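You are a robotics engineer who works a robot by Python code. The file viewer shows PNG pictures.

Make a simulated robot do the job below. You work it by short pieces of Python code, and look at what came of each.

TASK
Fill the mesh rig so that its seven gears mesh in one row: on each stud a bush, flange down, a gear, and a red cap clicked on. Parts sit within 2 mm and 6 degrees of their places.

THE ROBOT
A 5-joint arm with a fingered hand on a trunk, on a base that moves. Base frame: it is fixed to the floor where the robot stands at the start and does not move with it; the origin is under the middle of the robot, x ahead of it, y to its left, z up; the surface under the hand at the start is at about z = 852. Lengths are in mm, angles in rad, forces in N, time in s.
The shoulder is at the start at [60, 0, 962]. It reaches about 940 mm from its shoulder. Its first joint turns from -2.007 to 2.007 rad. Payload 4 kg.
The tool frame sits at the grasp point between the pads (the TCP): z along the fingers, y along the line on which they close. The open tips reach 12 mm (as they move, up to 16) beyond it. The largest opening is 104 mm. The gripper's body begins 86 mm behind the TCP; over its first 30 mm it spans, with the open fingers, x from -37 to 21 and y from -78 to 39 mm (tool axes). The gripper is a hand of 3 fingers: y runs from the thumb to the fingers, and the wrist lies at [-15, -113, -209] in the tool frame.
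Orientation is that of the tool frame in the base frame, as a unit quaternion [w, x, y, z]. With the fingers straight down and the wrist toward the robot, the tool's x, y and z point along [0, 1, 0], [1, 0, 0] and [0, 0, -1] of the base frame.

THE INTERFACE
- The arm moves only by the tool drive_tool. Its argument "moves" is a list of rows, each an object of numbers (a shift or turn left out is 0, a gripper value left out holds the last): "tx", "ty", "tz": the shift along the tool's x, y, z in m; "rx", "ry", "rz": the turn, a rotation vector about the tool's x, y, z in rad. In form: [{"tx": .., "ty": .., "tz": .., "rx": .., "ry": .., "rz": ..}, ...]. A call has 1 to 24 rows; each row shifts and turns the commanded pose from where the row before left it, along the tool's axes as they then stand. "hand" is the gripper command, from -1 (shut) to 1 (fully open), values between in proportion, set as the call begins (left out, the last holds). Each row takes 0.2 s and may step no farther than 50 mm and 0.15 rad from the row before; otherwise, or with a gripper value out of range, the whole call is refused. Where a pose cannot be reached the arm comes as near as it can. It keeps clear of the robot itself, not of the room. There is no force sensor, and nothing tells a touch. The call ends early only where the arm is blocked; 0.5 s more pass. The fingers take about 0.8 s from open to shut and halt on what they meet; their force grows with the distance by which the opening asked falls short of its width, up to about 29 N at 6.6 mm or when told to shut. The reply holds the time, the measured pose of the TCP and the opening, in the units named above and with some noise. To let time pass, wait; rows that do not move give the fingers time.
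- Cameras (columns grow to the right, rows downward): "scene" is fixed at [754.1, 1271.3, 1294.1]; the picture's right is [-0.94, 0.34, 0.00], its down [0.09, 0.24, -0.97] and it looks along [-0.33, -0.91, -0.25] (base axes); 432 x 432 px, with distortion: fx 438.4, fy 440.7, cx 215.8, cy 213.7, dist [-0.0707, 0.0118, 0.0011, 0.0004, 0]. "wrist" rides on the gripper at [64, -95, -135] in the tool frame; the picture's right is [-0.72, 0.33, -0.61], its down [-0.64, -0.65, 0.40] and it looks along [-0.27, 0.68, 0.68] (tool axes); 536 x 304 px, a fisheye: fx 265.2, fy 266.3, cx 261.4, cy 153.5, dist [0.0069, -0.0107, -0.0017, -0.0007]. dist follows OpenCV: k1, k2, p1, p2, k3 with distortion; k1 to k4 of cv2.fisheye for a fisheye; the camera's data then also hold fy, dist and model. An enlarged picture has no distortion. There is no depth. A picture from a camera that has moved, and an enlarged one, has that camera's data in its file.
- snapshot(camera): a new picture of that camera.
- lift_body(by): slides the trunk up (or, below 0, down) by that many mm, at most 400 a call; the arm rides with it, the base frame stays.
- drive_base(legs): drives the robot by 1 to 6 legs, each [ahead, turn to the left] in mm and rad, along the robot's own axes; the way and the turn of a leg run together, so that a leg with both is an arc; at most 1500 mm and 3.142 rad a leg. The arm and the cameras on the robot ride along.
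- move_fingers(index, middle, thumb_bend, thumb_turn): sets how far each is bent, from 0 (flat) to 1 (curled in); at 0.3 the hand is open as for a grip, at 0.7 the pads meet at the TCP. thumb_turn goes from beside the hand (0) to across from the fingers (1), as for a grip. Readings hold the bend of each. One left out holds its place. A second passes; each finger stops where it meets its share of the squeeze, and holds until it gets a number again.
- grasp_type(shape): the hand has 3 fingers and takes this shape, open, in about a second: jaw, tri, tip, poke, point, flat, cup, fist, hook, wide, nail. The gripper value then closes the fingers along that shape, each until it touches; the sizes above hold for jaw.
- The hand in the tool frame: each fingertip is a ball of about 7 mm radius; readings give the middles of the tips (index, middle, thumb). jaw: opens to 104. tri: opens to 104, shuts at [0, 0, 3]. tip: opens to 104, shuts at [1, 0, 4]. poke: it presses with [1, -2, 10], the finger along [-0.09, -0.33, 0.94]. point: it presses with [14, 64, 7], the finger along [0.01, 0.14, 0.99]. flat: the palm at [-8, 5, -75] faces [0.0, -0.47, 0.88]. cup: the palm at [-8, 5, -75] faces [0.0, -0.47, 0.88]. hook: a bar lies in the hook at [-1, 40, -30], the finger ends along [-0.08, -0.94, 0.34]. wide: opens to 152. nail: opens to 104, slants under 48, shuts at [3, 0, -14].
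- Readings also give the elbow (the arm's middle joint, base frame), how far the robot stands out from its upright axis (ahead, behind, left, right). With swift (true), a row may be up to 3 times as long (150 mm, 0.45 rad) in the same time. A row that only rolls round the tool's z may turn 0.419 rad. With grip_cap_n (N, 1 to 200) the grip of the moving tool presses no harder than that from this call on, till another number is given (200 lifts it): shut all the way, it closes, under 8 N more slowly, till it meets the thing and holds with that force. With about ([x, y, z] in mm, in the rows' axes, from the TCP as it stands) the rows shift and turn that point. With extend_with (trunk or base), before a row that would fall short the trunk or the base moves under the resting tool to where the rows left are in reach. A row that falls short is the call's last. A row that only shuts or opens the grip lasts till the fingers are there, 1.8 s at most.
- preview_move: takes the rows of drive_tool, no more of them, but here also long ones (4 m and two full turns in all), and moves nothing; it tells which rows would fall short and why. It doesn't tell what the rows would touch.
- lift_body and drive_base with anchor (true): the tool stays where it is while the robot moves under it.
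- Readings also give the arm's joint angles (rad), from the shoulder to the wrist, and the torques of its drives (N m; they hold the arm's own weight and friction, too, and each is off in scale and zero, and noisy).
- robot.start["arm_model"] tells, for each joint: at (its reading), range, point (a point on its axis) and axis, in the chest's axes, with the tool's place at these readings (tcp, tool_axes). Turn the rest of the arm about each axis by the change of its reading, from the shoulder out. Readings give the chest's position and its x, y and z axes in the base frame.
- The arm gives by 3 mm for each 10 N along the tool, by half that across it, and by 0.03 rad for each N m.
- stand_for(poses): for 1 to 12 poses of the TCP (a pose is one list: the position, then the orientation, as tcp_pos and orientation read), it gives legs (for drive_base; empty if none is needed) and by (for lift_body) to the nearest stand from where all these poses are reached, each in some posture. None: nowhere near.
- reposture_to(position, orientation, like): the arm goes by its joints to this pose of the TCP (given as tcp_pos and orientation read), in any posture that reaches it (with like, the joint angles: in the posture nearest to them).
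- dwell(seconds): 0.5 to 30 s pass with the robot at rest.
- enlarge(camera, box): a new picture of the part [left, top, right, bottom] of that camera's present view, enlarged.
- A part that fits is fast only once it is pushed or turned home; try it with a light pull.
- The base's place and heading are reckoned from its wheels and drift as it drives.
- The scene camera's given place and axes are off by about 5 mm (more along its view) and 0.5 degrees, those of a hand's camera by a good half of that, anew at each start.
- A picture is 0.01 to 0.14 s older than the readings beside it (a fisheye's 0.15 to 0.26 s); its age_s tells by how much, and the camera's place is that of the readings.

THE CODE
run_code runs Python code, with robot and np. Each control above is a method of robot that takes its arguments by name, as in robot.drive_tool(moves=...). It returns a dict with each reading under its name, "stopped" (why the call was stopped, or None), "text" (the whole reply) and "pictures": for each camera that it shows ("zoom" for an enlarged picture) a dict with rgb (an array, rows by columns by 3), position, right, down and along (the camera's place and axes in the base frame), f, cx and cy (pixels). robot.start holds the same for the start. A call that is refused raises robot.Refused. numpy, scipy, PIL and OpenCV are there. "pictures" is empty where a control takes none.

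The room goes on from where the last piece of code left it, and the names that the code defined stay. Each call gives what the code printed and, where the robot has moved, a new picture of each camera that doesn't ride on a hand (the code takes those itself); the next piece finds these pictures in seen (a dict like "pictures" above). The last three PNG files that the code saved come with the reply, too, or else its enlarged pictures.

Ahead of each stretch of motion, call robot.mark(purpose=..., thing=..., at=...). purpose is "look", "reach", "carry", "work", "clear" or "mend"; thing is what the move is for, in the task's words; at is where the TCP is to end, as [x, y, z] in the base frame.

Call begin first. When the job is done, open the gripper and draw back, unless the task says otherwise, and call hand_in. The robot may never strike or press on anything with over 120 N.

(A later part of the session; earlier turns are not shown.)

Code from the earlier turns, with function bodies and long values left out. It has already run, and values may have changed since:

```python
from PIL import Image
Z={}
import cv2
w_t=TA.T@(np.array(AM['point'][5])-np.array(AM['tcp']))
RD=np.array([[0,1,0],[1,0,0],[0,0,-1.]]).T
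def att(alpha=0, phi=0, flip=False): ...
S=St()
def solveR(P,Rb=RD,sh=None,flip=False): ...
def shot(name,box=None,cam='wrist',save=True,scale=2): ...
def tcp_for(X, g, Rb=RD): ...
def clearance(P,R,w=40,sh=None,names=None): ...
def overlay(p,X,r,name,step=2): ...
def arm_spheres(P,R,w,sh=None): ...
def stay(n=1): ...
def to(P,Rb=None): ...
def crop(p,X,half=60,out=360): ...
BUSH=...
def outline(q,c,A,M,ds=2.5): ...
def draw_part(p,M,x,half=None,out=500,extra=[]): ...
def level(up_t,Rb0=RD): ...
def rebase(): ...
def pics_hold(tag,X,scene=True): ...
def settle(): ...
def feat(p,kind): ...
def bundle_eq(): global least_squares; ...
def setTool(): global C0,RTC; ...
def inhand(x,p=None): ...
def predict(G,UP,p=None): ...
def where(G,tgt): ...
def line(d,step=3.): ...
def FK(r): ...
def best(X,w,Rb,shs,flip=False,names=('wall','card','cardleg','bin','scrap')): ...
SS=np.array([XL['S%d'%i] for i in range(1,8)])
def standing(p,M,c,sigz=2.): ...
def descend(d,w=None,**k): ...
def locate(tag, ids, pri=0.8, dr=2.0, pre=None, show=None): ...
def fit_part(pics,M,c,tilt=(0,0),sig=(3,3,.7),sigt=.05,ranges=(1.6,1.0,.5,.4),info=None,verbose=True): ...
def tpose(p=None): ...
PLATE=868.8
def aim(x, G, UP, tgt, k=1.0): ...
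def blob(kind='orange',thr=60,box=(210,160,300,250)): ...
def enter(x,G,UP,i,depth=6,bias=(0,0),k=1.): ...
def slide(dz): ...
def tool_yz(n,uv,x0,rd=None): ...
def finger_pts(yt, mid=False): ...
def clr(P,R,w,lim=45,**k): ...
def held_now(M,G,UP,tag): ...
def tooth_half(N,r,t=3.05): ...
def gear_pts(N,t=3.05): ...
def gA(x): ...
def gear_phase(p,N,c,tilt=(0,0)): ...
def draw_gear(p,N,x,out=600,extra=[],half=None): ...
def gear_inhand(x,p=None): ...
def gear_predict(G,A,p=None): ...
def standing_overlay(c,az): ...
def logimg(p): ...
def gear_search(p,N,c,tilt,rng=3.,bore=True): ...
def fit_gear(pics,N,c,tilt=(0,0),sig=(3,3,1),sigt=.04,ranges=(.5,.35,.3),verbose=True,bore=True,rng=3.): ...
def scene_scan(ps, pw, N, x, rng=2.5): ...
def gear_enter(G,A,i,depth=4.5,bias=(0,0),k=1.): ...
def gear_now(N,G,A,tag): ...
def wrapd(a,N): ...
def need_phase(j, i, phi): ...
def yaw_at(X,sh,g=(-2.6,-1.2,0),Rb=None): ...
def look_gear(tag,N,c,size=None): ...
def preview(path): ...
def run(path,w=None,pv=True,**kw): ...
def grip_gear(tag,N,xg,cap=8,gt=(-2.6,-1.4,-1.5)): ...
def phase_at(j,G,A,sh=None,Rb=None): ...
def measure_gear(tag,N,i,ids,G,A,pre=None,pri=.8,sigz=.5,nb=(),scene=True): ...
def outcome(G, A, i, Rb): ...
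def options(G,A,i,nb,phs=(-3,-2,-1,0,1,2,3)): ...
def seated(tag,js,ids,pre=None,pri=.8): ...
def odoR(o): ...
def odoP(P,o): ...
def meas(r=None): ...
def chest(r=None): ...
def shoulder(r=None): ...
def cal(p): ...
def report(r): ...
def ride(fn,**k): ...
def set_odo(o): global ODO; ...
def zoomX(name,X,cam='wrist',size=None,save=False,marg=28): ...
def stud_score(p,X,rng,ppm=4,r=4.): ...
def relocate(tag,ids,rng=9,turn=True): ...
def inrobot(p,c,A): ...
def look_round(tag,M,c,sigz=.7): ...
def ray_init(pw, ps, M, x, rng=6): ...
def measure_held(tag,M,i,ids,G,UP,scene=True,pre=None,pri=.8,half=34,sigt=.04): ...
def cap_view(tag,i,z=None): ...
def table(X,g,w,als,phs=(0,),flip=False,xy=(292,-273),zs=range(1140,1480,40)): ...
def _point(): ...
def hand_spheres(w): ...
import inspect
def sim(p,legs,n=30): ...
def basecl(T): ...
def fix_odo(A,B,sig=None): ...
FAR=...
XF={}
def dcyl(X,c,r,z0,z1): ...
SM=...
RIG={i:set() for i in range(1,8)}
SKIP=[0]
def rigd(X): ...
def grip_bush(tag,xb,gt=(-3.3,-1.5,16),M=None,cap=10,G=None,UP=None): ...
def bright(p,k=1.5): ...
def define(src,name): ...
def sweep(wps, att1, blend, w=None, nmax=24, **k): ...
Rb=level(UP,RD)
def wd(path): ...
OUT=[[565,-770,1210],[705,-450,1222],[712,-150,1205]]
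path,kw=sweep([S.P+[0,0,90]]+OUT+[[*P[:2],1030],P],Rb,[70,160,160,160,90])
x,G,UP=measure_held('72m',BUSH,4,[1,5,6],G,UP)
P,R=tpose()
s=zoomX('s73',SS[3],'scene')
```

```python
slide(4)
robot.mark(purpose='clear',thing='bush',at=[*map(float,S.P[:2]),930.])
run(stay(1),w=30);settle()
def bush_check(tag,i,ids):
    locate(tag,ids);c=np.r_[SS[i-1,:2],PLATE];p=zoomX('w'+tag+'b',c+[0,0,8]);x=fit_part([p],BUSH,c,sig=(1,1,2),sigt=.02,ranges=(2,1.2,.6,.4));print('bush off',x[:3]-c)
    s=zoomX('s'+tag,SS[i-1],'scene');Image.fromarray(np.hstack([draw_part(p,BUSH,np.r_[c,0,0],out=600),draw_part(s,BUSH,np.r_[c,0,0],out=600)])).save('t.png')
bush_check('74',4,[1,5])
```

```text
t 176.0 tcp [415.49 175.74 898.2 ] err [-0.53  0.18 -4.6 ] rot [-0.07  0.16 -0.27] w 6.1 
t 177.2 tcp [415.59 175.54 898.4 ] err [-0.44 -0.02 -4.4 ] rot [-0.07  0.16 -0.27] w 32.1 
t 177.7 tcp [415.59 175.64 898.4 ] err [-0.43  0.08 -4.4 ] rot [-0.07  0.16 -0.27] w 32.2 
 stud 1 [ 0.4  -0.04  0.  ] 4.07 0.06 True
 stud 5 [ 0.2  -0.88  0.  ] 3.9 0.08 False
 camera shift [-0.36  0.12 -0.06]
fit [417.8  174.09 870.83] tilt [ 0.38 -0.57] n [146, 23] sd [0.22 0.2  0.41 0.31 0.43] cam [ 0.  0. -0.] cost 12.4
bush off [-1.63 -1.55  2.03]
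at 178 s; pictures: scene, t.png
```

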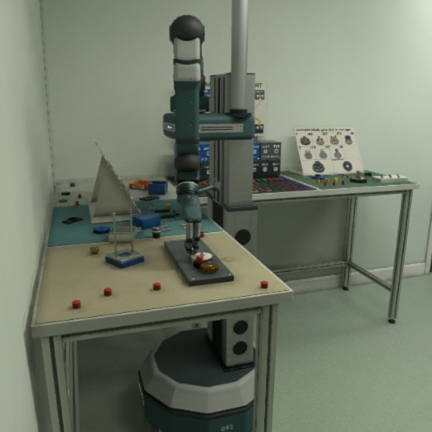

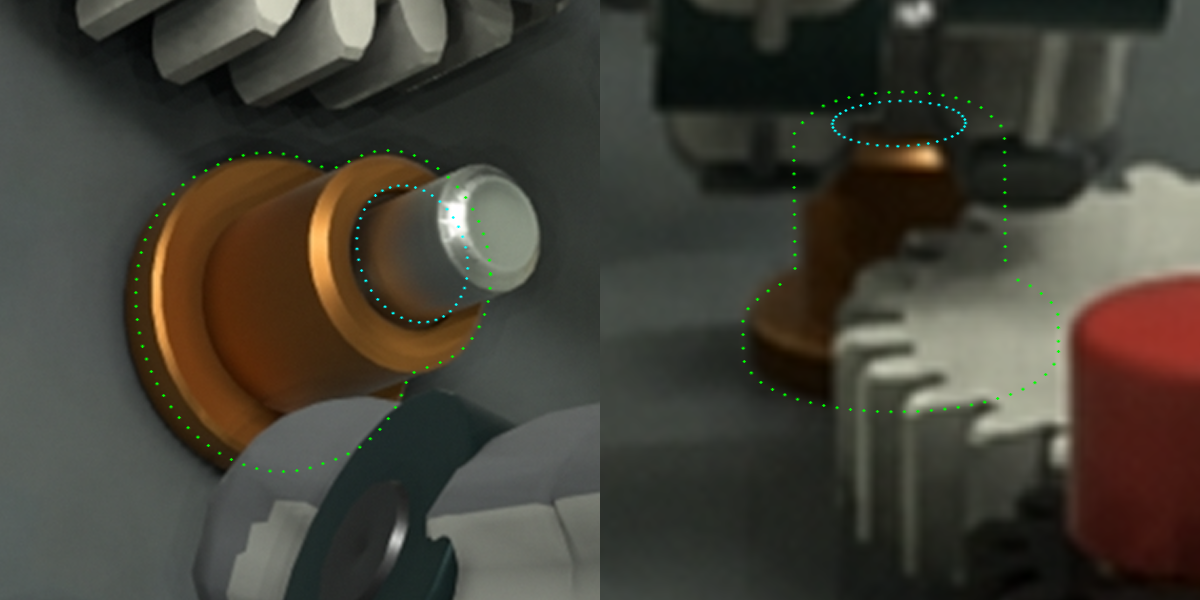

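```python
RIG[4]={'b'};SKIP[0]=0
def refix(xy,x=(-.75,-1.19,np.radians(-.1))): return tuple(odoP([*xy,0],x)[:2])
for k in('B6','cap7','brown'): FAR[k]=refix(XF[k][:2])
for k in('B4','B5','grey','green'): FAR[k]=refix(np.array(FAR[k])+[-1,0])
print({k:np.round(v,1) for k,v in FAR.items()})
for k in FAR:
    if k in SM: SM[k]=(FAR[k],)+SM[k][1:]
SM.pop('B6');EF=np.array([-5,-1,-4.])
Rb=att(np.radians(-2));P=tcp_for([*FAR['B6'],852],[-3.3,-1.5,16],Rb)-EF+[0,0,26]
path,kw=sweep([S.P+[0,0,110]]+OUT[::-1]+[P+[0,12,80],P],Rb,[80,160,160,160,60],w=30)
print(wd(path),{k:round(min(clearance(p,r,30)[k] for p,r,_ in path)) for k in('wall','card','rods')})
robot.mark(purpose='reach',thing='bush',at=[*map(float,P[:2]),869.])
run(path,**kw);settle()
def look_round(tag,M,c,sigz=.7,k=1.):
    shot('w'+tag,save=False);p=bright(zoomX('w'+tag+'b',np.array(c)+[0,0,7]),k);x=fit_part([p],M,c,sig=(4,4,sigz),sigt=.002,ranges=(3.5,2,1.2,.6,.4));print('rel',inhand(x)[0]);Image.fromarray(draw_part(p,M,x,out=700)).save('t.png');return x
xb=look_round('75',BUSH,[*FAR['B6'],852.],sigz=.8,k=1.5)
```

```text
{'B4': array([ 680. , -623.7]), 'B5': array([ 660.1, -770.9]), 'B6': array([ 506.2, -982.6]), 'B7': array([ 465.5, -936.5]), 'grey': array([ 735.1, -711.2]), 'green': array([ 719. , -858.8]), 'brown': array([ 566.4, -822.5]), 'cap7': array([ 568. , -914.4])}
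rows 24 vmax 75 {'rig': 19}
285 {'wall': 42, 'card': 62, 'rods': 79}
t 182.9 tcp [ 510.31 -983.93  895.1 ] err [-4.35 -2.33 -2.94] rot [ 0.25  0.1  -0.44] w 32.2 
t 183.4 tcp [ 510.21 -983.83  894.9 ] err [-4.45 -2.23 -3.14] rot [ 0.13  0.09 -0.19] w 32.2 
fit [ 507.9  -984.51  850.83] tilt [-0.01 -0.04] n [159, 55] sd [0.07 0.21 0.31 0.11 0.11] cam [-0.  0.  0.] cost 15.9
rel [-1.9  -3.81 42.62]
at 183 s; pictures: scene, t.png
```

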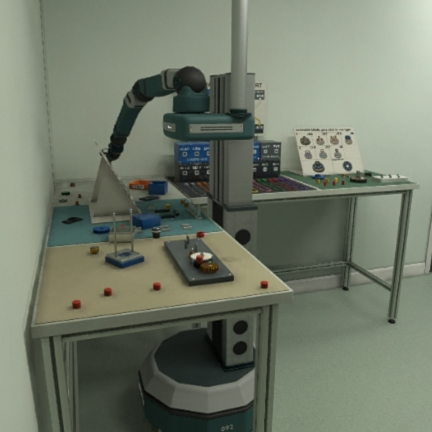

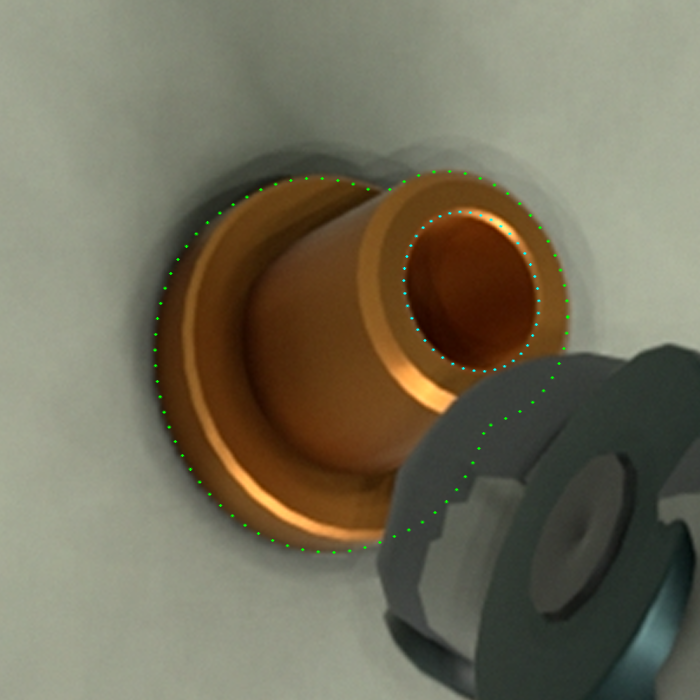

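```python
def grip_round(tag,xb,gt=(-3.3,-1.5,16),M=None,cap=10,k=1.5):
    M=BUSH if M is None else M
    P,R=tpose();d=xb[:3]-(P+R@np.array(gt));print(d);descend(d)
    r=run(stay(1),w=0,grip_cap_n=cap);S.w=12 if M is BUSH else 16;print(r['bend'],r['fingertips'])
    shot('w'+tag,save=False);p=bright(shot('w'+tag+'b',[196,166,286,256],save=False),k);P,R=tpose(p)
    x=fit_part([p],M,P+R@(np.array(gt)+[.7,-.4,0]),(0,0),sig=(3,3,.8),ranges=(3,2,1.2,.6,.4));g,u=inhand(x,p);print('in hand',g,u);Image.fromarray(draw_part(p,M,x,out=700)).save('t.png');return g,u
G,UP=grip_round('76',xb)
sh=shoulder()[0];print(sh)
for k in('B4','B5'):
    print(k)
    for ph in(4,0,-4,-8):
        s=f' ph{ph}: '
        for al in(8,12,16,20,24,28):
            Rb=att(np.radians(al),np.radians(ph));P=tcp_for([*FAR[k],852],[-4,-7,12.9],Rb);c=clearance(P,solveR(P,Rb),(1,-38));s+=f'a{al}: w{c["wall"]:.0f}/c{min(c["card"],c["cardleg"]):.0f}  '
        print(s)
```

```text
[  0.89   1.74 -26.69]
t 184.7 tcp [ 510.16 -979.93  866.1 ] err [-5.39 -0.07 -5.25] rot [ 0.26 -0.01 -0.31] w 32.2 
t 186.4 tcp [ 510.16 -979.83  866.  ] err [-5.38  0.03 -5.35] rot [ 0.26 -0.01 -0.31] w 8.2 
[0.7, 0.7, 0.65, 1.0] [[6.5, 8.3, 3.1], [-10.5, 7.1, 4.2], [-0.2, -13.6, 1.6]]
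fit [ 506.34 -980.54  849.57] tilt [1.49 0.11] n [105, 32] sd [0.1  0.39 0.5  0.67 0.38] cam [ 0. -0. -0.] cost 12.5
in hand [-3.08 -4.01 15.3 ] [-0.    0.06 -1.  ]
[ 285.24 -274.75 1339.9 ]
B4
 ph4: a8: w65/c-24  a12: w62/c-13  a16: w59/c-2  a20: w58/c8  a24: w59/c16  a28: w51/c20  
 ph0: a8: w57/c-18  a12: w52/c-6  a16: w48/c6  a20: w44/c18  a24: w40/c29  a28: w37/c40  
 ph-4: a8: w51/c-14  a12: w46/c-1  a16: w41/c12  a20: w36/c24  a24: w30/c37  a28: w25/c36  
 ph-8: a8: w48/c-13  a12: w43/c0  a16: w38/c13  a20: w33/c25  a24: w30/c33  a28: w26/c31  
B5
 ph4: a8: w85/c-32  a12: w83/c-24  a16: w81/c-16  a20: w75/c-7  a24: w66/c1  a28: w58/c6  
 ph0: a8: w75/c-26  a12: w71/c-17  a16: w68/c-8  a20: w65/c1  a24: w62/c10  a28: w59/c14  
 ph-4: a8: w67/c-22  a12: w63/c-12  a16: w58/c-2  a20: w53/c8  a24: w47/c17  a28: w40/c24  
 ph-8: a8: w62/c-20  a12: w57/c-9  a16: w51/c1  a20: w46/c11  a24: w41/c20  a28: w38/c28
at 186 s; pictures: scene, t.png
```

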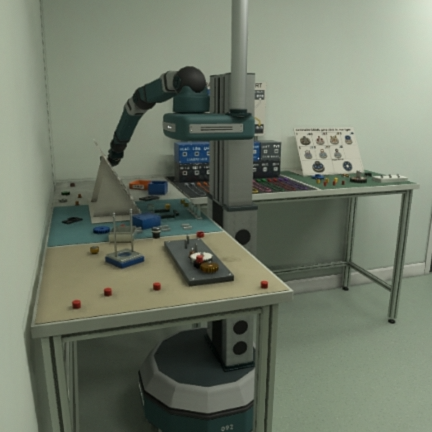

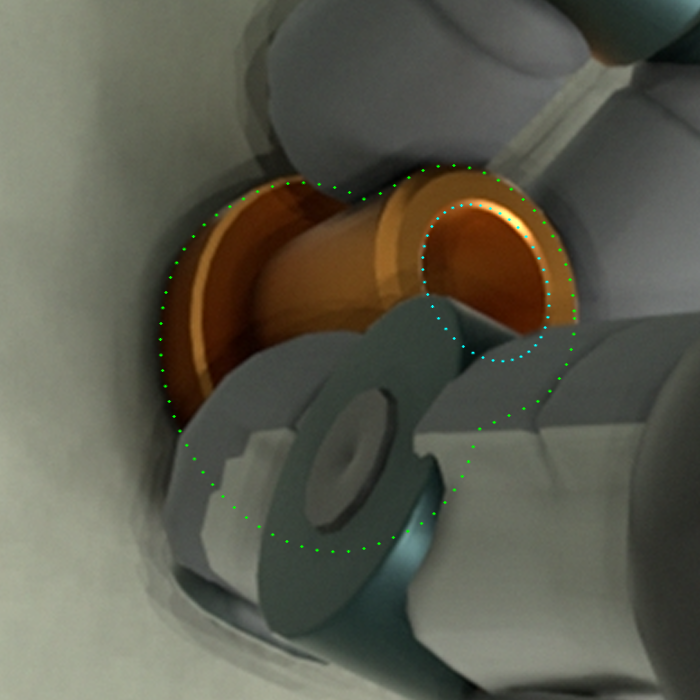

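```python
def gpinch(al,yf,zf,h=11.5,back=11.5):
    # tool-frame place of the bush's base for a pinch tilted by al (deg)
    a=np.radians(al);f=np.array([np.cos(a),-np.sin(a)]);dn=np.array([np.sin(a),np.cos(a)])
    q=np.array([yf,zf])-back*f+h*dn;return np.r_[-3.3,q]
Rb=att(np.radians(22));R=solveR([400,100,900],Rb);print(R.T@[0,0,1])
g=gpinch(22,-6,-5.8);print(g)
for i in(5,6,7):
    SKIP[0]=i;s=''
    for z in(894,890,887,884,880):
        P=tcp_for([*SS[i-1,:2],z],g,Rb);R=solveR(P,Rb);s+=f' {z}: {clearance(P,R,(-6,-28))["rig"]:.1f}/{clearance(P,R,(0,-38))["rig"]:.1f}'
    print(i,s,np.linalg.norm(P+R@w_t-sh).round())
    s=''
    for z in(884,878,874,871):
        P=tcp_for([*SS[i-1,:2],z],G,RD);R=solveR(P,RD);s+=f' {z}: {clearance(P,R,12)["rig"]:.1f}/{clearance(P,R,30)["rig"]:.1f}'
    print('  normal',s)
```

```text
[ 0.   -0.37 -0.93]
[ -3.3  -12.35   9.17]
5  894: 4.9/0.3 890: 0.9/-2.8 887: -2.1/-4.8 884: -5.1/-7.8 880: -9.1/-10.6 472.0
  normal  884: 5.8/-0.1 878: 0.9/-4.0 874: -1.4/-5.4 871: -2.1/-8.4
6  894: 13.6/11.4 890: 11.3/9.4 887: 9.9/8.4 884: 8.9/7.9 880: 8.0/7.6 442.0
  normal  884: 14.2/8.5 878: 11.2/4.9 874: 8.7/3.6 871: 5.7/2.1
7  894: 5.0/1.2 890: 1.1/-1.6 887: -1.8/-4.4 884: -4.6/-6.8 880: -7.0/-7.4 408.0
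  normal  884: 6.6/0.7 878: 2.0/-2.6 874: -0.0/-4.9 871: -0.6/-6.9
at 186 s; pictures: none, as the robot has not moved
```

```python
for al,ph in((8,0),(11,0),(11,-4),(11,4)):
    Rb=att(np.radians(al),np.radians(ph));g=gpinch(al,.7,-.8)
    for i in(5,7):
        SKIP[0]=i;s=''
        for z in(890,887,884,880):
            P=tcp_for([*SS[i-1,:2],z],g,Rb);R=solveR(P,Rb);s+=f' {z}: {clearance(P,R,(.7,-21))["rig"]:.1f}/{clearance(P,R,(5,-28))["rig"]:.1f}'
        print(al,ph,i,s,np.degrees(np.arctan2(R[1,1],R[0,1])).round())
for i in(5,7):
    SKIP[0]=i;s=''
    for z in(887,884,881,878):
        P=tcp_for([*SS[i-1,:2],z],G,RD);R=solveR(P,RD);s+=f' {z}: {clearance(P,R,(8,-14))["rig"]:.1f}/{clearance(P,R,18)["rig"]:.1f}/{clearance(P,R,24)["rig"]:.1f}'
    print(i,'normal',s)
```

```text
8 0 5  890: 8.7/5.7 887: 6.3/3.1 884: 4.2/0.9 880: 1.3/-1.3 73.0
8 0 7  890: 9.4/6.3 887: 7.1/3.9 884: 5.0/1.8 880: 2.0/-0.1 70.0
11 0 5  890: 7.8/4.7 887: 5.5/2.2 884: 3.4/0.0 880: 0.0/-1.9 73.0
11 0 7  890: 8.5/5.4 887: 6.2/3.1 884: 4.3/1.1 880: 0.7/-1.1 70.0
11 -4 5  890: 9.2/6.4 887: 7.0/4.2 884: 5.0/2.2 880: 2.6/0.5 82.0
11 -4 7  890: 7.9/4.8 887: 5.4/2.2 884: 3.2/-0.2 880: 0.5/-2.4 78.0
11 4 5  890: 8.4/5.2 887: 6.3/3.0 884: 4.0/1.1 880: 0.3/-1.7 65.0
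11 4 7  890: 11.1/8.3 887: 9.2/6.5 884: 7.5/5.2 880: 4.7/3.3 61.0
5 normal  887: 11.2/7.8/3.9 884: 9.0/4.9/1.6 881: 7.0/2.0/-0.2 878: 5.4/-0.7/-1.5
7 normal  887: 12.0/8.3/4.7 884: 9.8/5.5/2.5 881: 7.9/2.8/0.9 878: 6.4/0.3/-0.8
at 186 s; pictures: none, as the robot has not moved
```

```python
ER=np.array([.5,1,-2.5]);SKIP[0]=7
Rb=level(UP*[1,.5,1],RD);P=tcp_for([*SS[6,:2],904.5],G,Rb)-ER
path,kw=sweep([S.P+[0,10,90],[565,-770,1210],[705,-450,1222],[712,-170,1205],[P[0]+25,P[1]+15,1040],P+[0,0,40],P],Rb,[70,160,160,160,70,30])
print(wd(path),{k:round(min(clearance(p,r,12)[k] for p,r,_ in path)) for k in('wall','card','rods')},preview(path))
```

```text
rows 24 vmax 72 {'rig': 25}
would fall short: row 17, 18, 19, 20, 21, 22, 23, 24 (row 17: joint 3 at its end (1 is at the shoulder); short by 33.0 mm and 0.07 rad; the last pose is in reach with the trunk moved by 50.0 mm; with extend_with the robot looks for a place from which the rows are in reach)
fingertips at the last pose, as now bent (base frame): [[402.0, 82.0, 916.0], [418.0, 75.0, 915.0], [400.0, 59.0, 916.0]]
241 {'wall': 50, 'card': 58, 'rods': 106} False
at 186 s; pictures: scene
```

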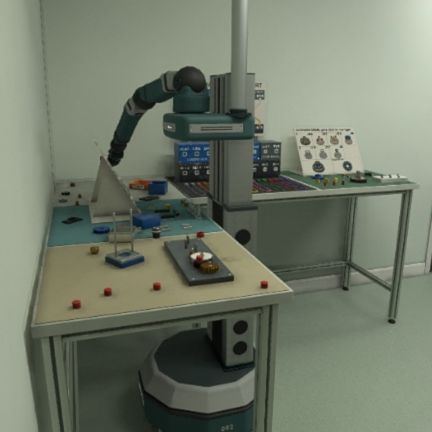

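```python
path,kw=sweep([S.P+[0,10,90],[565,-770,1210],[705,-450,1222],[718,-170,1205],[590,35,1085],[P[0]+12,P[1]+16,965],P],Rb,[70,160,160,160,100,30])
m={k:round(min(clearance(p,r,12)[k] for p,r,_ in path)) for k in('wall','card','rods')};print(wd(path),m)
if wd(path)>=282 and min(m.values())>40:
    robot.mark(purpose='carry',thing='bush',at=[*map(float,P[:2]),900.])
    run(path,**kw);settle();shot('w77')
```

```text
rows 24 vmax 75 {'rig': 25}
297 {'wall': 46, 'card': 58, 'rods': 52}
would fall short: row 21, 22, 23, 24 (row 21: the arm would meet the robot's body; short by 14.0 mm and 0.035 rad; the last pose is in reach with the trunk moved by 50.0 mm; with extend_with the robot looks for a place from which the rows are in reach)
fingertips at the last pose, as now bent (base frame): [[402.0, 82.0, 916.0], [418.0, 76.0, 915.0], [400.0, 59.0, 916.0]]
Traceback (most recent call last):
  File "code136", line 6, in <module>
    run(path,**kw);settle();shot('w77')
    ~~~^^^^^^^^^^^
  File "code81", line 3, in run
    if pv and len(path)>3: assert preview(path)
                                  ~~~~~~~^^^^^^
AssertionError
at 186 s; pictures: scene
```

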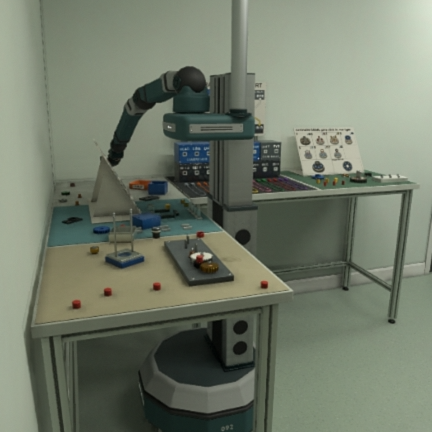

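```python
def inpath(P,Rb,start=None,w=None):
    return sweep((start or [S.P+[0,10,90]])+[[565,-770,1210],[705,-450,1222],[718,-160,1205],[590,max(40,P[1]-40),1095],[P[0]+8,P[1]+8,P[2]+50],P],Rb,[70]*len(start or [0])+[160,160,160,100,32],w=w)
for i,al in((7,6),(7,9),(7,12),(6,8)):
    rb=att(np.radians(al));Q=tcp_for([*SS[i-1,:2],906],gpinch(al,.7,-.8),rb);pa,_=inpath(Q,rb)
    pa2=pa[:-3]+[pa[-1]]+to(Q-[0,0,22],rb);print(i,al,preview(pa2))
SKIP[0]=5;P=tcp_for([*SS[4,:2],904.5],G,Rb)-ER
path,kw=inpath(P,Rb);m={k:round(min(clearance(p,r,12)[k] for p,r,_ in path)) for k in('wall','card','rods')};print(wd(path),m,preview(path[:-3]+[path[-1]]+to(P-[0,0,22],Rb)))
```

```text
rows 24 vmax 75 {'rig': 14}
7 6 True
rows 24 vmax 75 {'rig': 14}
7 9 True
rows 24 vmax 75 {'rig': 14}
7 12 True
rows 24 vmax 75 {'rig': 14}
6 8 True
rows 24 vmax 78 {'rig': 24}
315 {'wall': 46, 'card': 61, 'rods': 58} True
at 186 s; pictures: scene
```

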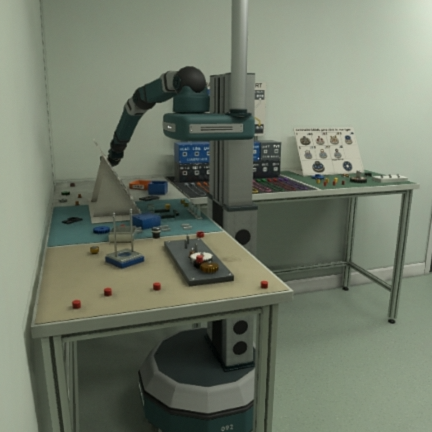

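```python
robot.mark(purpose='carry',thing='bush',at=[*map(float,P[:2]),900.])
run(path,**kw);settle()
x,G,UP=measure_held('77m',BUSH,5,[1,4,6,7],G,UP*[1,.5,1],pri=1.2)
```

```text
t 191.7 tcp [394.59 145.52 918.6 ] err [ 0.22  2.02 -3.79] rot [ 0.01  0.02 -0.12] w 5.9 
t 192.2 tcp [394.28 144.72 921.  ] err [-0.09  1.23 -1.39] rot [ 0.01  0.02 -0.12] w 5.9 
 stud 1 [-0.27  0.58  0.  ] 1.87 0.13 False
 stud 4 [-0.25 -1.79  0.  ] 4.06 0.25 False
 stud 6 [2.01 0.35 0.  ] 4.05 0.03 True
 stud 7 [ 1.84 -0.1   0.  ] 4.03 0.02 True
 camera shift [-0.98  0.04 -1.44]
ray shift (np.float64(33.44818791761053), np.float64(-1.0))
fit [394.96 142.71 904.53] tilt [-0.24  0.51] n [57, 4, 14] sd [0.25 0.42 0.18 1.05 0.93] cam [-0.03 -0.01  0.06] cost 6.1
in hand [-2.07 -3.51 14.49] [-0.01  0.04 -1.  ] offset [-1.94  2.53 11.26]
at 192 s; pictures: scene, t.png
```

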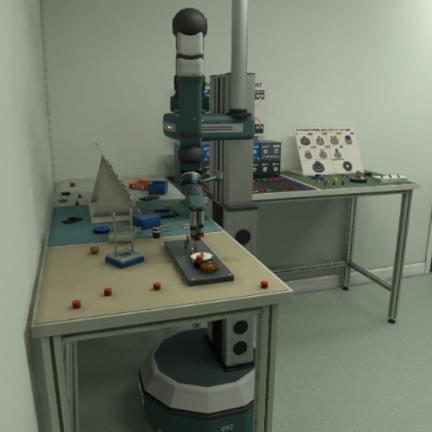

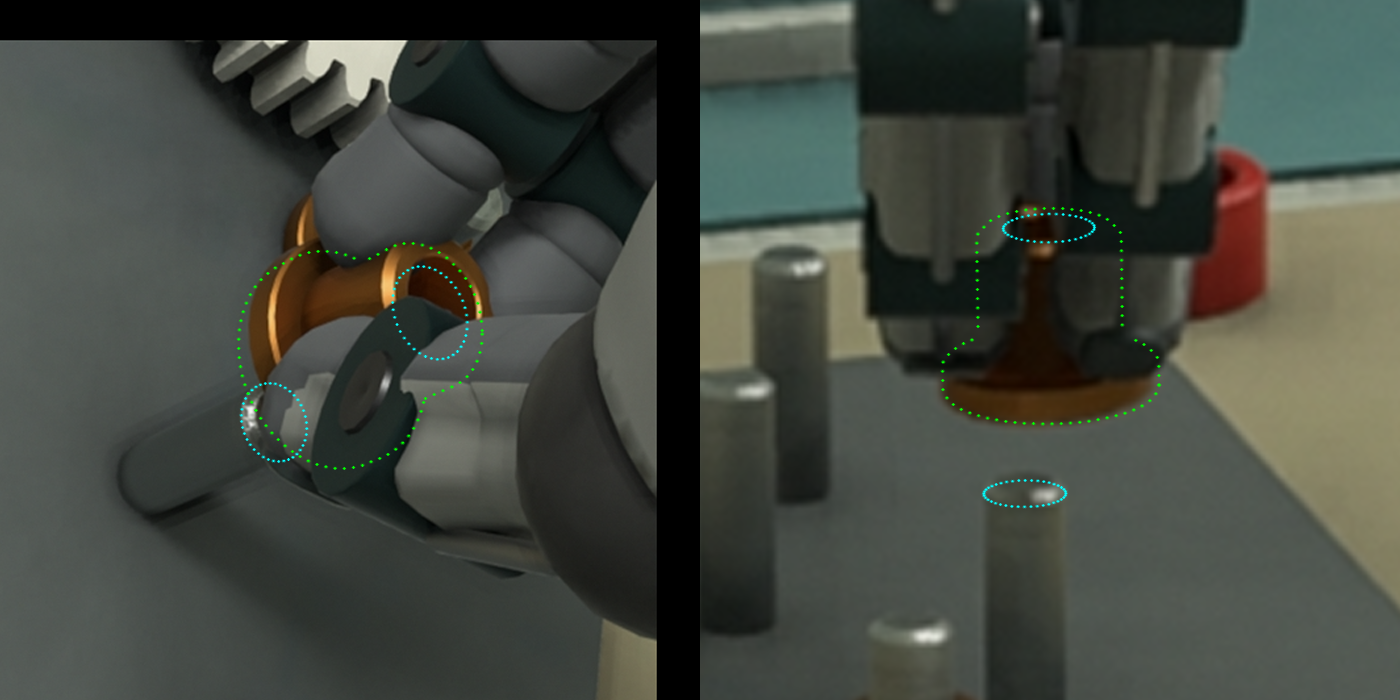

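```python
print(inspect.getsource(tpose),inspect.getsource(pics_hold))
x,G,UP=measure_held('77n',BUSH,5,[6,7],G+[-1.2,1,0],UP,pri=1.2)
```

```text
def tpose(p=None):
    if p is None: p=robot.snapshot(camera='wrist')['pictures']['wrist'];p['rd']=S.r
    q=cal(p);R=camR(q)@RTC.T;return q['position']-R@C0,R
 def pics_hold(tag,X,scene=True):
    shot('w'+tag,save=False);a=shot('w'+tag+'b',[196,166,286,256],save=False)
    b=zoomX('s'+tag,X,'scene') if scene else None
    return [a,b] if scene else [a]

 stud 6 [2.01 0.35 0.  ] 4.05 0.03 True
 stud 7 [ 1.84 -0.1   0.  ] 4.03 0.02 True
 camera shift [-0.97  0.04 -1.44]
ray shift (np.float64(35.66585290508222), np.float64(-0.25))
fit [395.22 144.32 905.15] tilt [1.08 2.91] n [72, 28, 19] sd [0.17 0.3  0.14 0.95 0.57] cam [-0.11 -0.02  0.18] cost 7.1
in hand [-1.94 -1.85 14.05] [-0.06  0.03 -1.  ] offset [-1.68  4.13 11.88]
at 192 s; pictures: t.png
```

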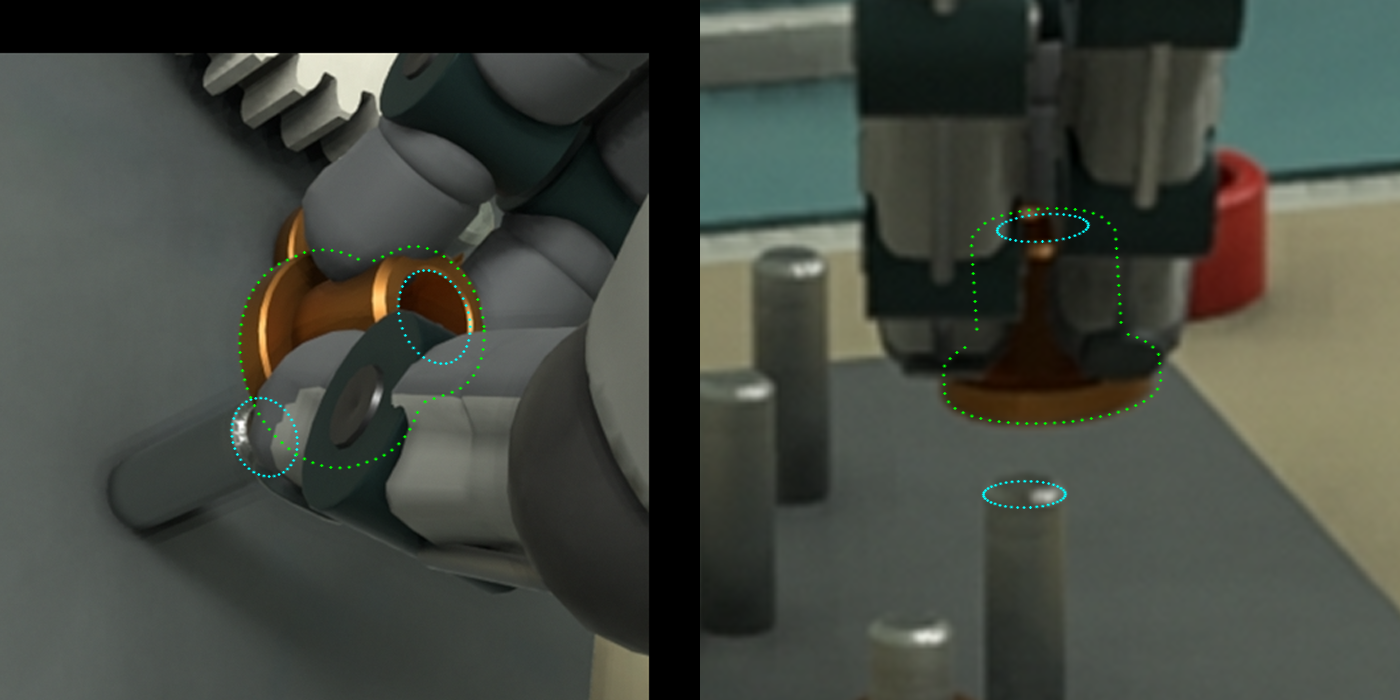

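```python
settle()
x,G,UP=measure_held('78',BUSH,5,[6,7],np.array([-3.,-2,15]),UP,pri=1.2)
```

```text
t 192.7 tcp [394.28 144.72 921.  ] err [-0.09  1.23 -1.39] rot [ 0.01  0.02 -0.12] w 5.9 
 stud 6 [1.63 0.18 0.  ] 4.03 0.03 True
 stud 7 [ 1.5  -0.15  0.  ] 4.02 0.02 True
 camera shift [-0.84  0.11 -1.1 ]
ray shift (np.float64(34.97104551548031), np.float64(-0.75))
fit [395.52 144.55 905.28] tilt [1.14 3.19] n [71, 27, 20] sd [0.19 0.31 0.15 0.98 0.59] cam [-0.16 -0.03  0.24] cost 6.2
in hand [-1.99 -1.64 14.31] [-0.06  0.03 -1.  ] offset [-1.38  4.37 12.01]
at 193 s; pictures: scene, t.png
```

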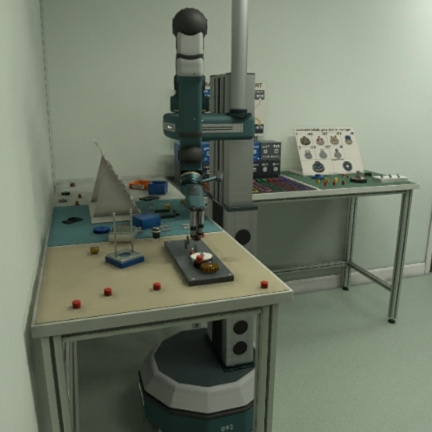

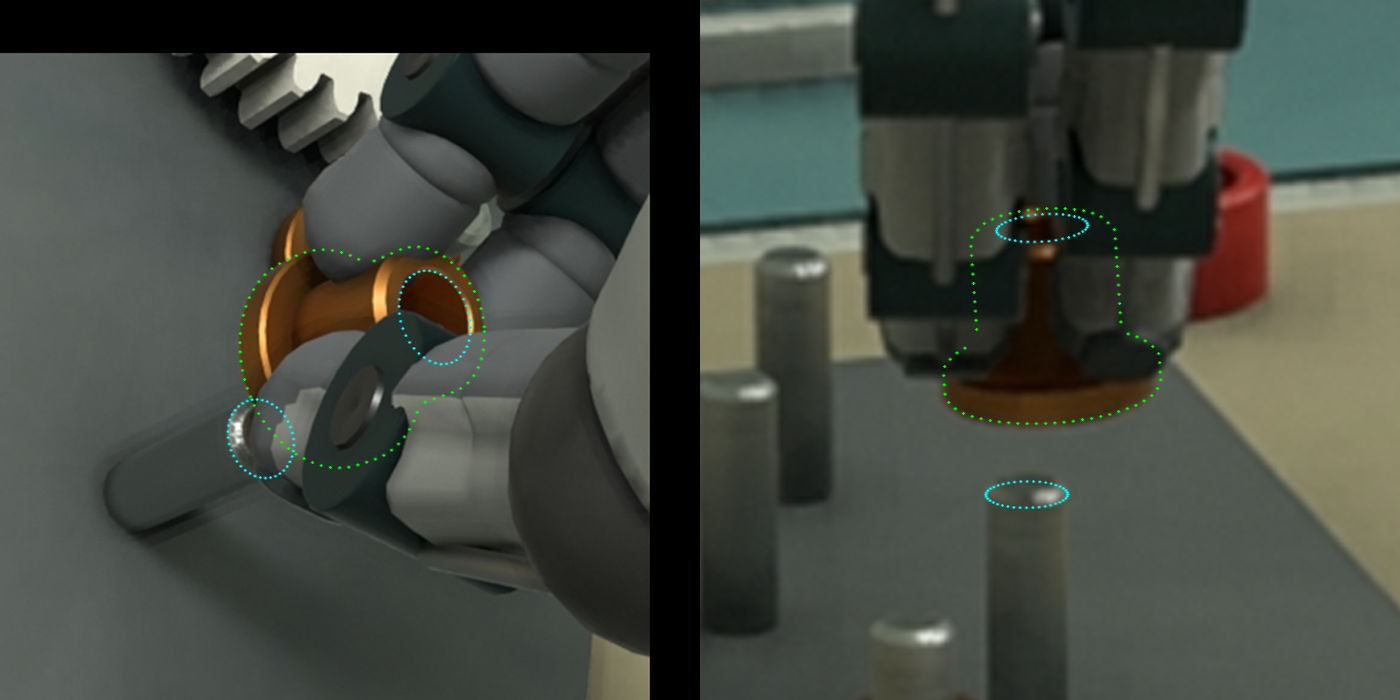

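```python
UP=np.array([-.035,.03,-1]);UP/=np.linalg.norm(UP)
def hover(G,UP,i,h=3.,k=1.,bias=(0,0)):
    P1,Rb=aim(None,G,UP,SS[i-1]+[bias[0],bias[1],1.2+h],k);P0=S.P.copy();d=P1-P0
    path=to(P0+d*[.6,.6,.35],Rb)+to(P0+d*[1,1,.8],Rb)+to(P1,Rb);run(path);settle()
hover(G,UP,5)
x,G,UP=measure_held('79',BUSH,5,[6,7],G,UP,pri=1.2,sigt=.02)
```

```text
t 193.6 tcp [395.01 139.41 911.2 ] err [-0.25  0.24 -3.31] rot [ 0.    0.11 -0.18] w 6.0 
t 194.1 tcp [394.91 139.41 911.2 ] err [-0.35  0.24 -3.31] rot [ 0.    0.11 -0.18] w 6.1 
 stud 6 [ 0.8  -1.03  0.  ] 4.03 0.03 True
 stud 7 [ 0.81 -1.33  0.  ] 4.02 0.02 True
 camera shift [-0.3   1.29 -0.72]
ray shift (np.float64(37.79573415676628), np.float64(0.0))
fit [396.87 139.34 896.9 ] tilt [-1.39 -0.  ] n [81, 34, 14] sd [0.19 0.23 0.16 0.69 0.57] cam [-0.03 -0.01  0.05] cost 8.5
in hand [-2.51 -1.53 13.9 ] [-0.03  0.05 -1.  ] offset [-0.02 -0.84  3.63]
at 194 s; pictures: scene, t.png
```

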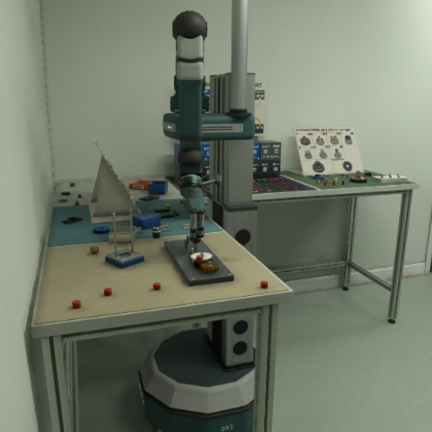

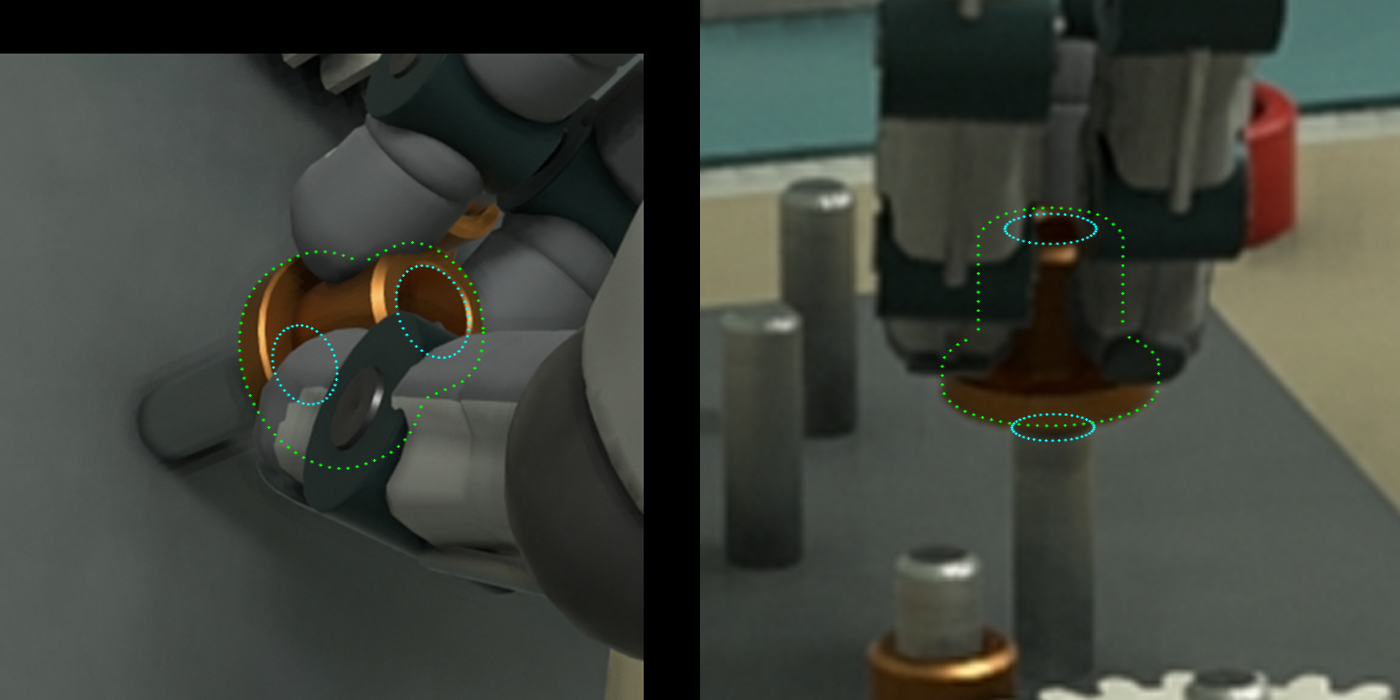

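```python
enter(x,G,UP,5,depth=6,k=.5,bias=(-.1,-.2));e=held_now(BUSH,G,UP,'80')
P,R=tpose();print(P+R@G)
s=zoomX('s80',SS[4],'scene');Image.fromarray(np.hstack([cv2.resize(Z['w80b']['rgb'],(700,700)),crop(s,SS[4],60,700)])).save('t.png')
```

```text
t 195.6 tcp [395.31 139.61 901.6 ] err [ 0.12 -0.05 -4.5 ] rot [-0.01  0.03 -0.02] w 6.8 
slip [0.19 0.42 0.32] 0.39 up [-0.06  0.08 -1.  ]
[396.74 138.8  888.04]
at 196 s; pictures: scene, t.png
```

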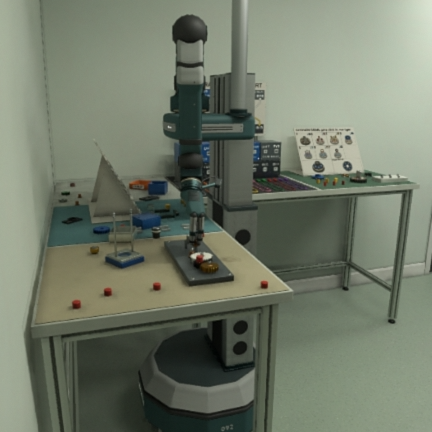

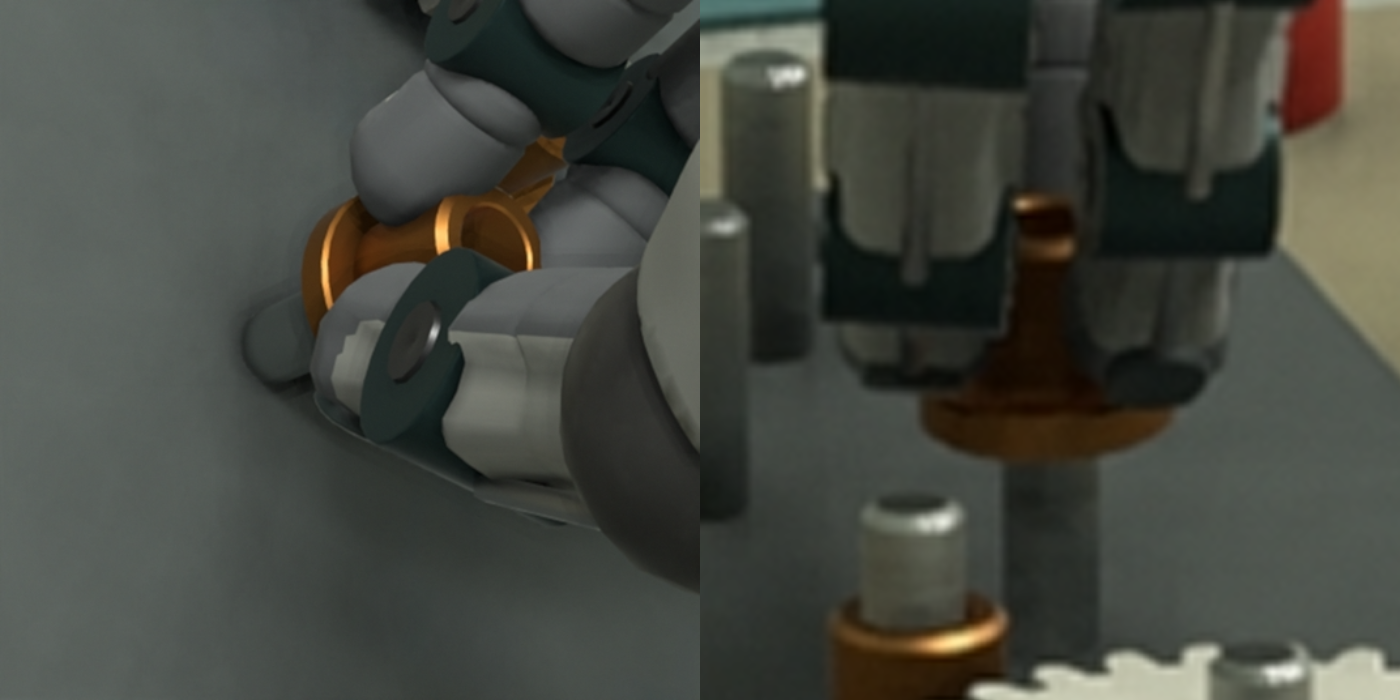

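```python
slide(2.5)
robot.mark(purpose='clear',thing='bush',at=[*map(float,S.P[:2]),930.])
run(stay(1),w=22);bush_check('81',5,[6,7]);RIG[5]={'b'}
SM.pop('B4');gp=gpinch(19,.7,-.8,h=10.3,back=14.5);print(gp)
for al,ph in((18,-2),(19,-1),(20,0),(20,-2)):
    Rb=att(np.radians(al),np.radians(ph));P=tcp_for([*FAR['B4'],852.3],gpinch(al,.7,-.8,10.3,14.5),Rb)
    print(al,ph,P)
    for dz in(0,30,80,150,220,300): print('  ',dz,clr(P+[0,0,dz],solveR(P+[0,0,dz],Rb),(1,-38),lim=60))
```

```text
t 196.5 tcp [394.3  138.72 900.  ] err [-0.9  -0.94 -3.6 ] rot [ 0.1   0.01 -0.  ] w 6.8 
t 197.7 tcp [394.39 138.32 899.8 ] err [-0.8  -1.34 -3.8 ] rot [-0.01  0.02  0.11] w 21.6 
 stud 6 [0.46 0.23 0.  ] 4.04 0.02 True
 stud 7 [ 0.28 -0.    0.  ] 4.02 0.03 True
 camera shift [-0.   -0.02 -0.47]
fit [396.03 139.62 870.01] tilt [ 0.23 -0.03] n [121, 27] sd [0.29 0.31 0.6  0.36 0.43] cam [ 0.  0. -0.] cost 7.5
bush off [-0.86 -0.57  1.21]
[-3.3  -9.66 13.66]
18 -2 [ 693.05 -628.8   861.93]
   0 {'wall': 39, 'card': 17, 'cardleg': 42, 'small': 25}
   30 {'wall': 39, 'card': 19, 'cardleg': 47, 'small': 46}
   80 {'wall': 39, 'card': 38, 'cardleg': 56}
   150 {'wall': 39}
   220 {'wall': 39, 'card': 59}
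   300 {'wall': 39}
19 -1 [ 692.65 -629.6   862.01]
   0 {'wall': 41, 'card': 19, 'cardleg': 43, 'small': 23}
   30 {'wall': 41, 'card': 21, 'cardleg': 48, 'small': 44}
   80 {'wall': 41, 'card': 39, 'cardleg': 57}
   150 {'wall': 41}
   220 {'wall': 41, 'card': 60}
   300 {'wall': 41}
20 0 [ 692.16 -630.46  862.09]
   0 {'wall': 43, 'card': 20, 'cardleg': 43, 'small': 21}
   30 {'wall': 43, 'card': 22, 'cardleg': 49, 'small': 42}
   80 {'wall': 43, 'card': 39, 'cardleg': 58}
   150 {'wall': 43}
   220 {'wall': 43}
   300 {'wall': 43}
20 -2 [ 693.11 -628.61  861.97]
   0 {'wall': 37, 'card': 23, 'cardleg': 42, 'small': 24}
   30 {'wall': 37, 'card': 26, 'cardleg': 47, 'small': 44}
   80 {'wall': 37, 'card': 43, 'cardleg': 56}
   150 {'wall': 37}
   220 {'wall': 37, 'card': 60}
   300 {'wall': 37}
at 198 s; pictures: scene, t.png
```

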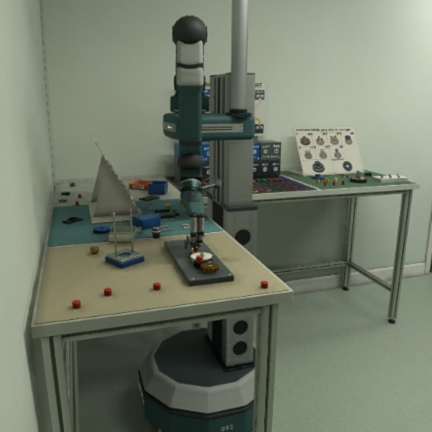

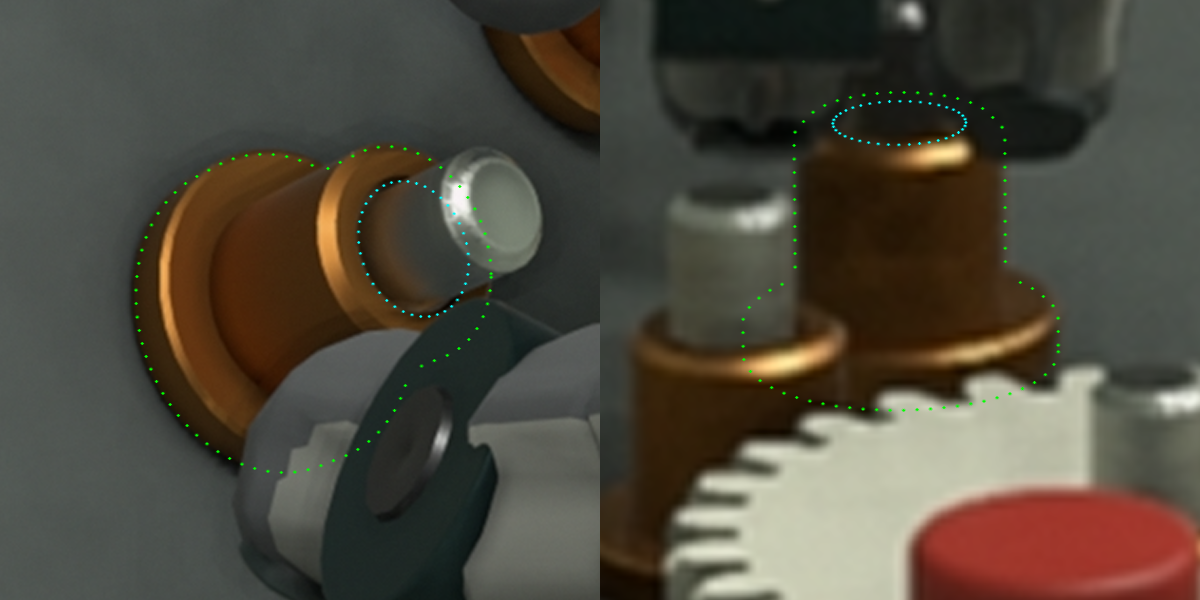

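```python
SKIP[0]=0;EB=np.array([-3.5,-1,-4.])
Rb=att(np.radians(19),np.radians(-1));P=tcp_for([*FAR['B4'],852.3],gp,Rb)-EB+[0,0,42]
path,kw=sweep([S.P+[0,0,75],[580,90,1100],[700,-170,1215],[690,-480,1235],[P[0]-4,P[1]+4,1150],P],Rb,[50,100,160,140,110],w=30)
m={k:round(min(clearance(p,r,30)[k] for p,r,_ in path)) for k in('wall','card','rods')};print(wd(path),m)
if wd(path)>=284 and min(m.values())>=24:
    robot.mark(purpose='reach',thing='bush',at=[*map(float,P[:2]),862.])
    run(path,**kw)
    r=robot.move_fingers(index=.735,middle=.735,thumb_bend=.47);report(r);S.w=(1,-38);r=settle();print(r['bend'],r['fingertips'])
    shot('w82');shot('s82',cam='scene',save=False);p=shot('s82a',[30,90,150,210],'scene',save=False);overlay(p,*arm_spheres(*meas(),S.w),'t2')
```

```text
rows 24 vmax 63 {'wall': 37, 'card': 29, 'rig': 17}
326 {'wall': 37, 'card': 29, 'rods': 62}
t 203.0 tcp [ 690.93 -632.11  902.8 ] err [-5.23 -3.51 -5.21] rot [ 0.03 -0.04 -0.22] w 21.5 
t 204.3 tcp [ 692.24 -631.23  902.3 ] err [-3.92 -2.63 -5.71] rot [-0.07 -0.09 -0.21] w 24.7 
t 204.8 tcp [ 692.24 -631.23  902.3 ] err [-3.92 -2.63 -5.71] rot [-0.07 -0.09 -0.21] w 24.5 
[0.73, 0.73, 0.54, 1.0] [[6.1, 0.3, 0.0], [-11.6, 1.0, -2.0], [-2.4, -38.7, 2.9]]
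at 205 s; pictures: scene, w82.png, t2.png
```

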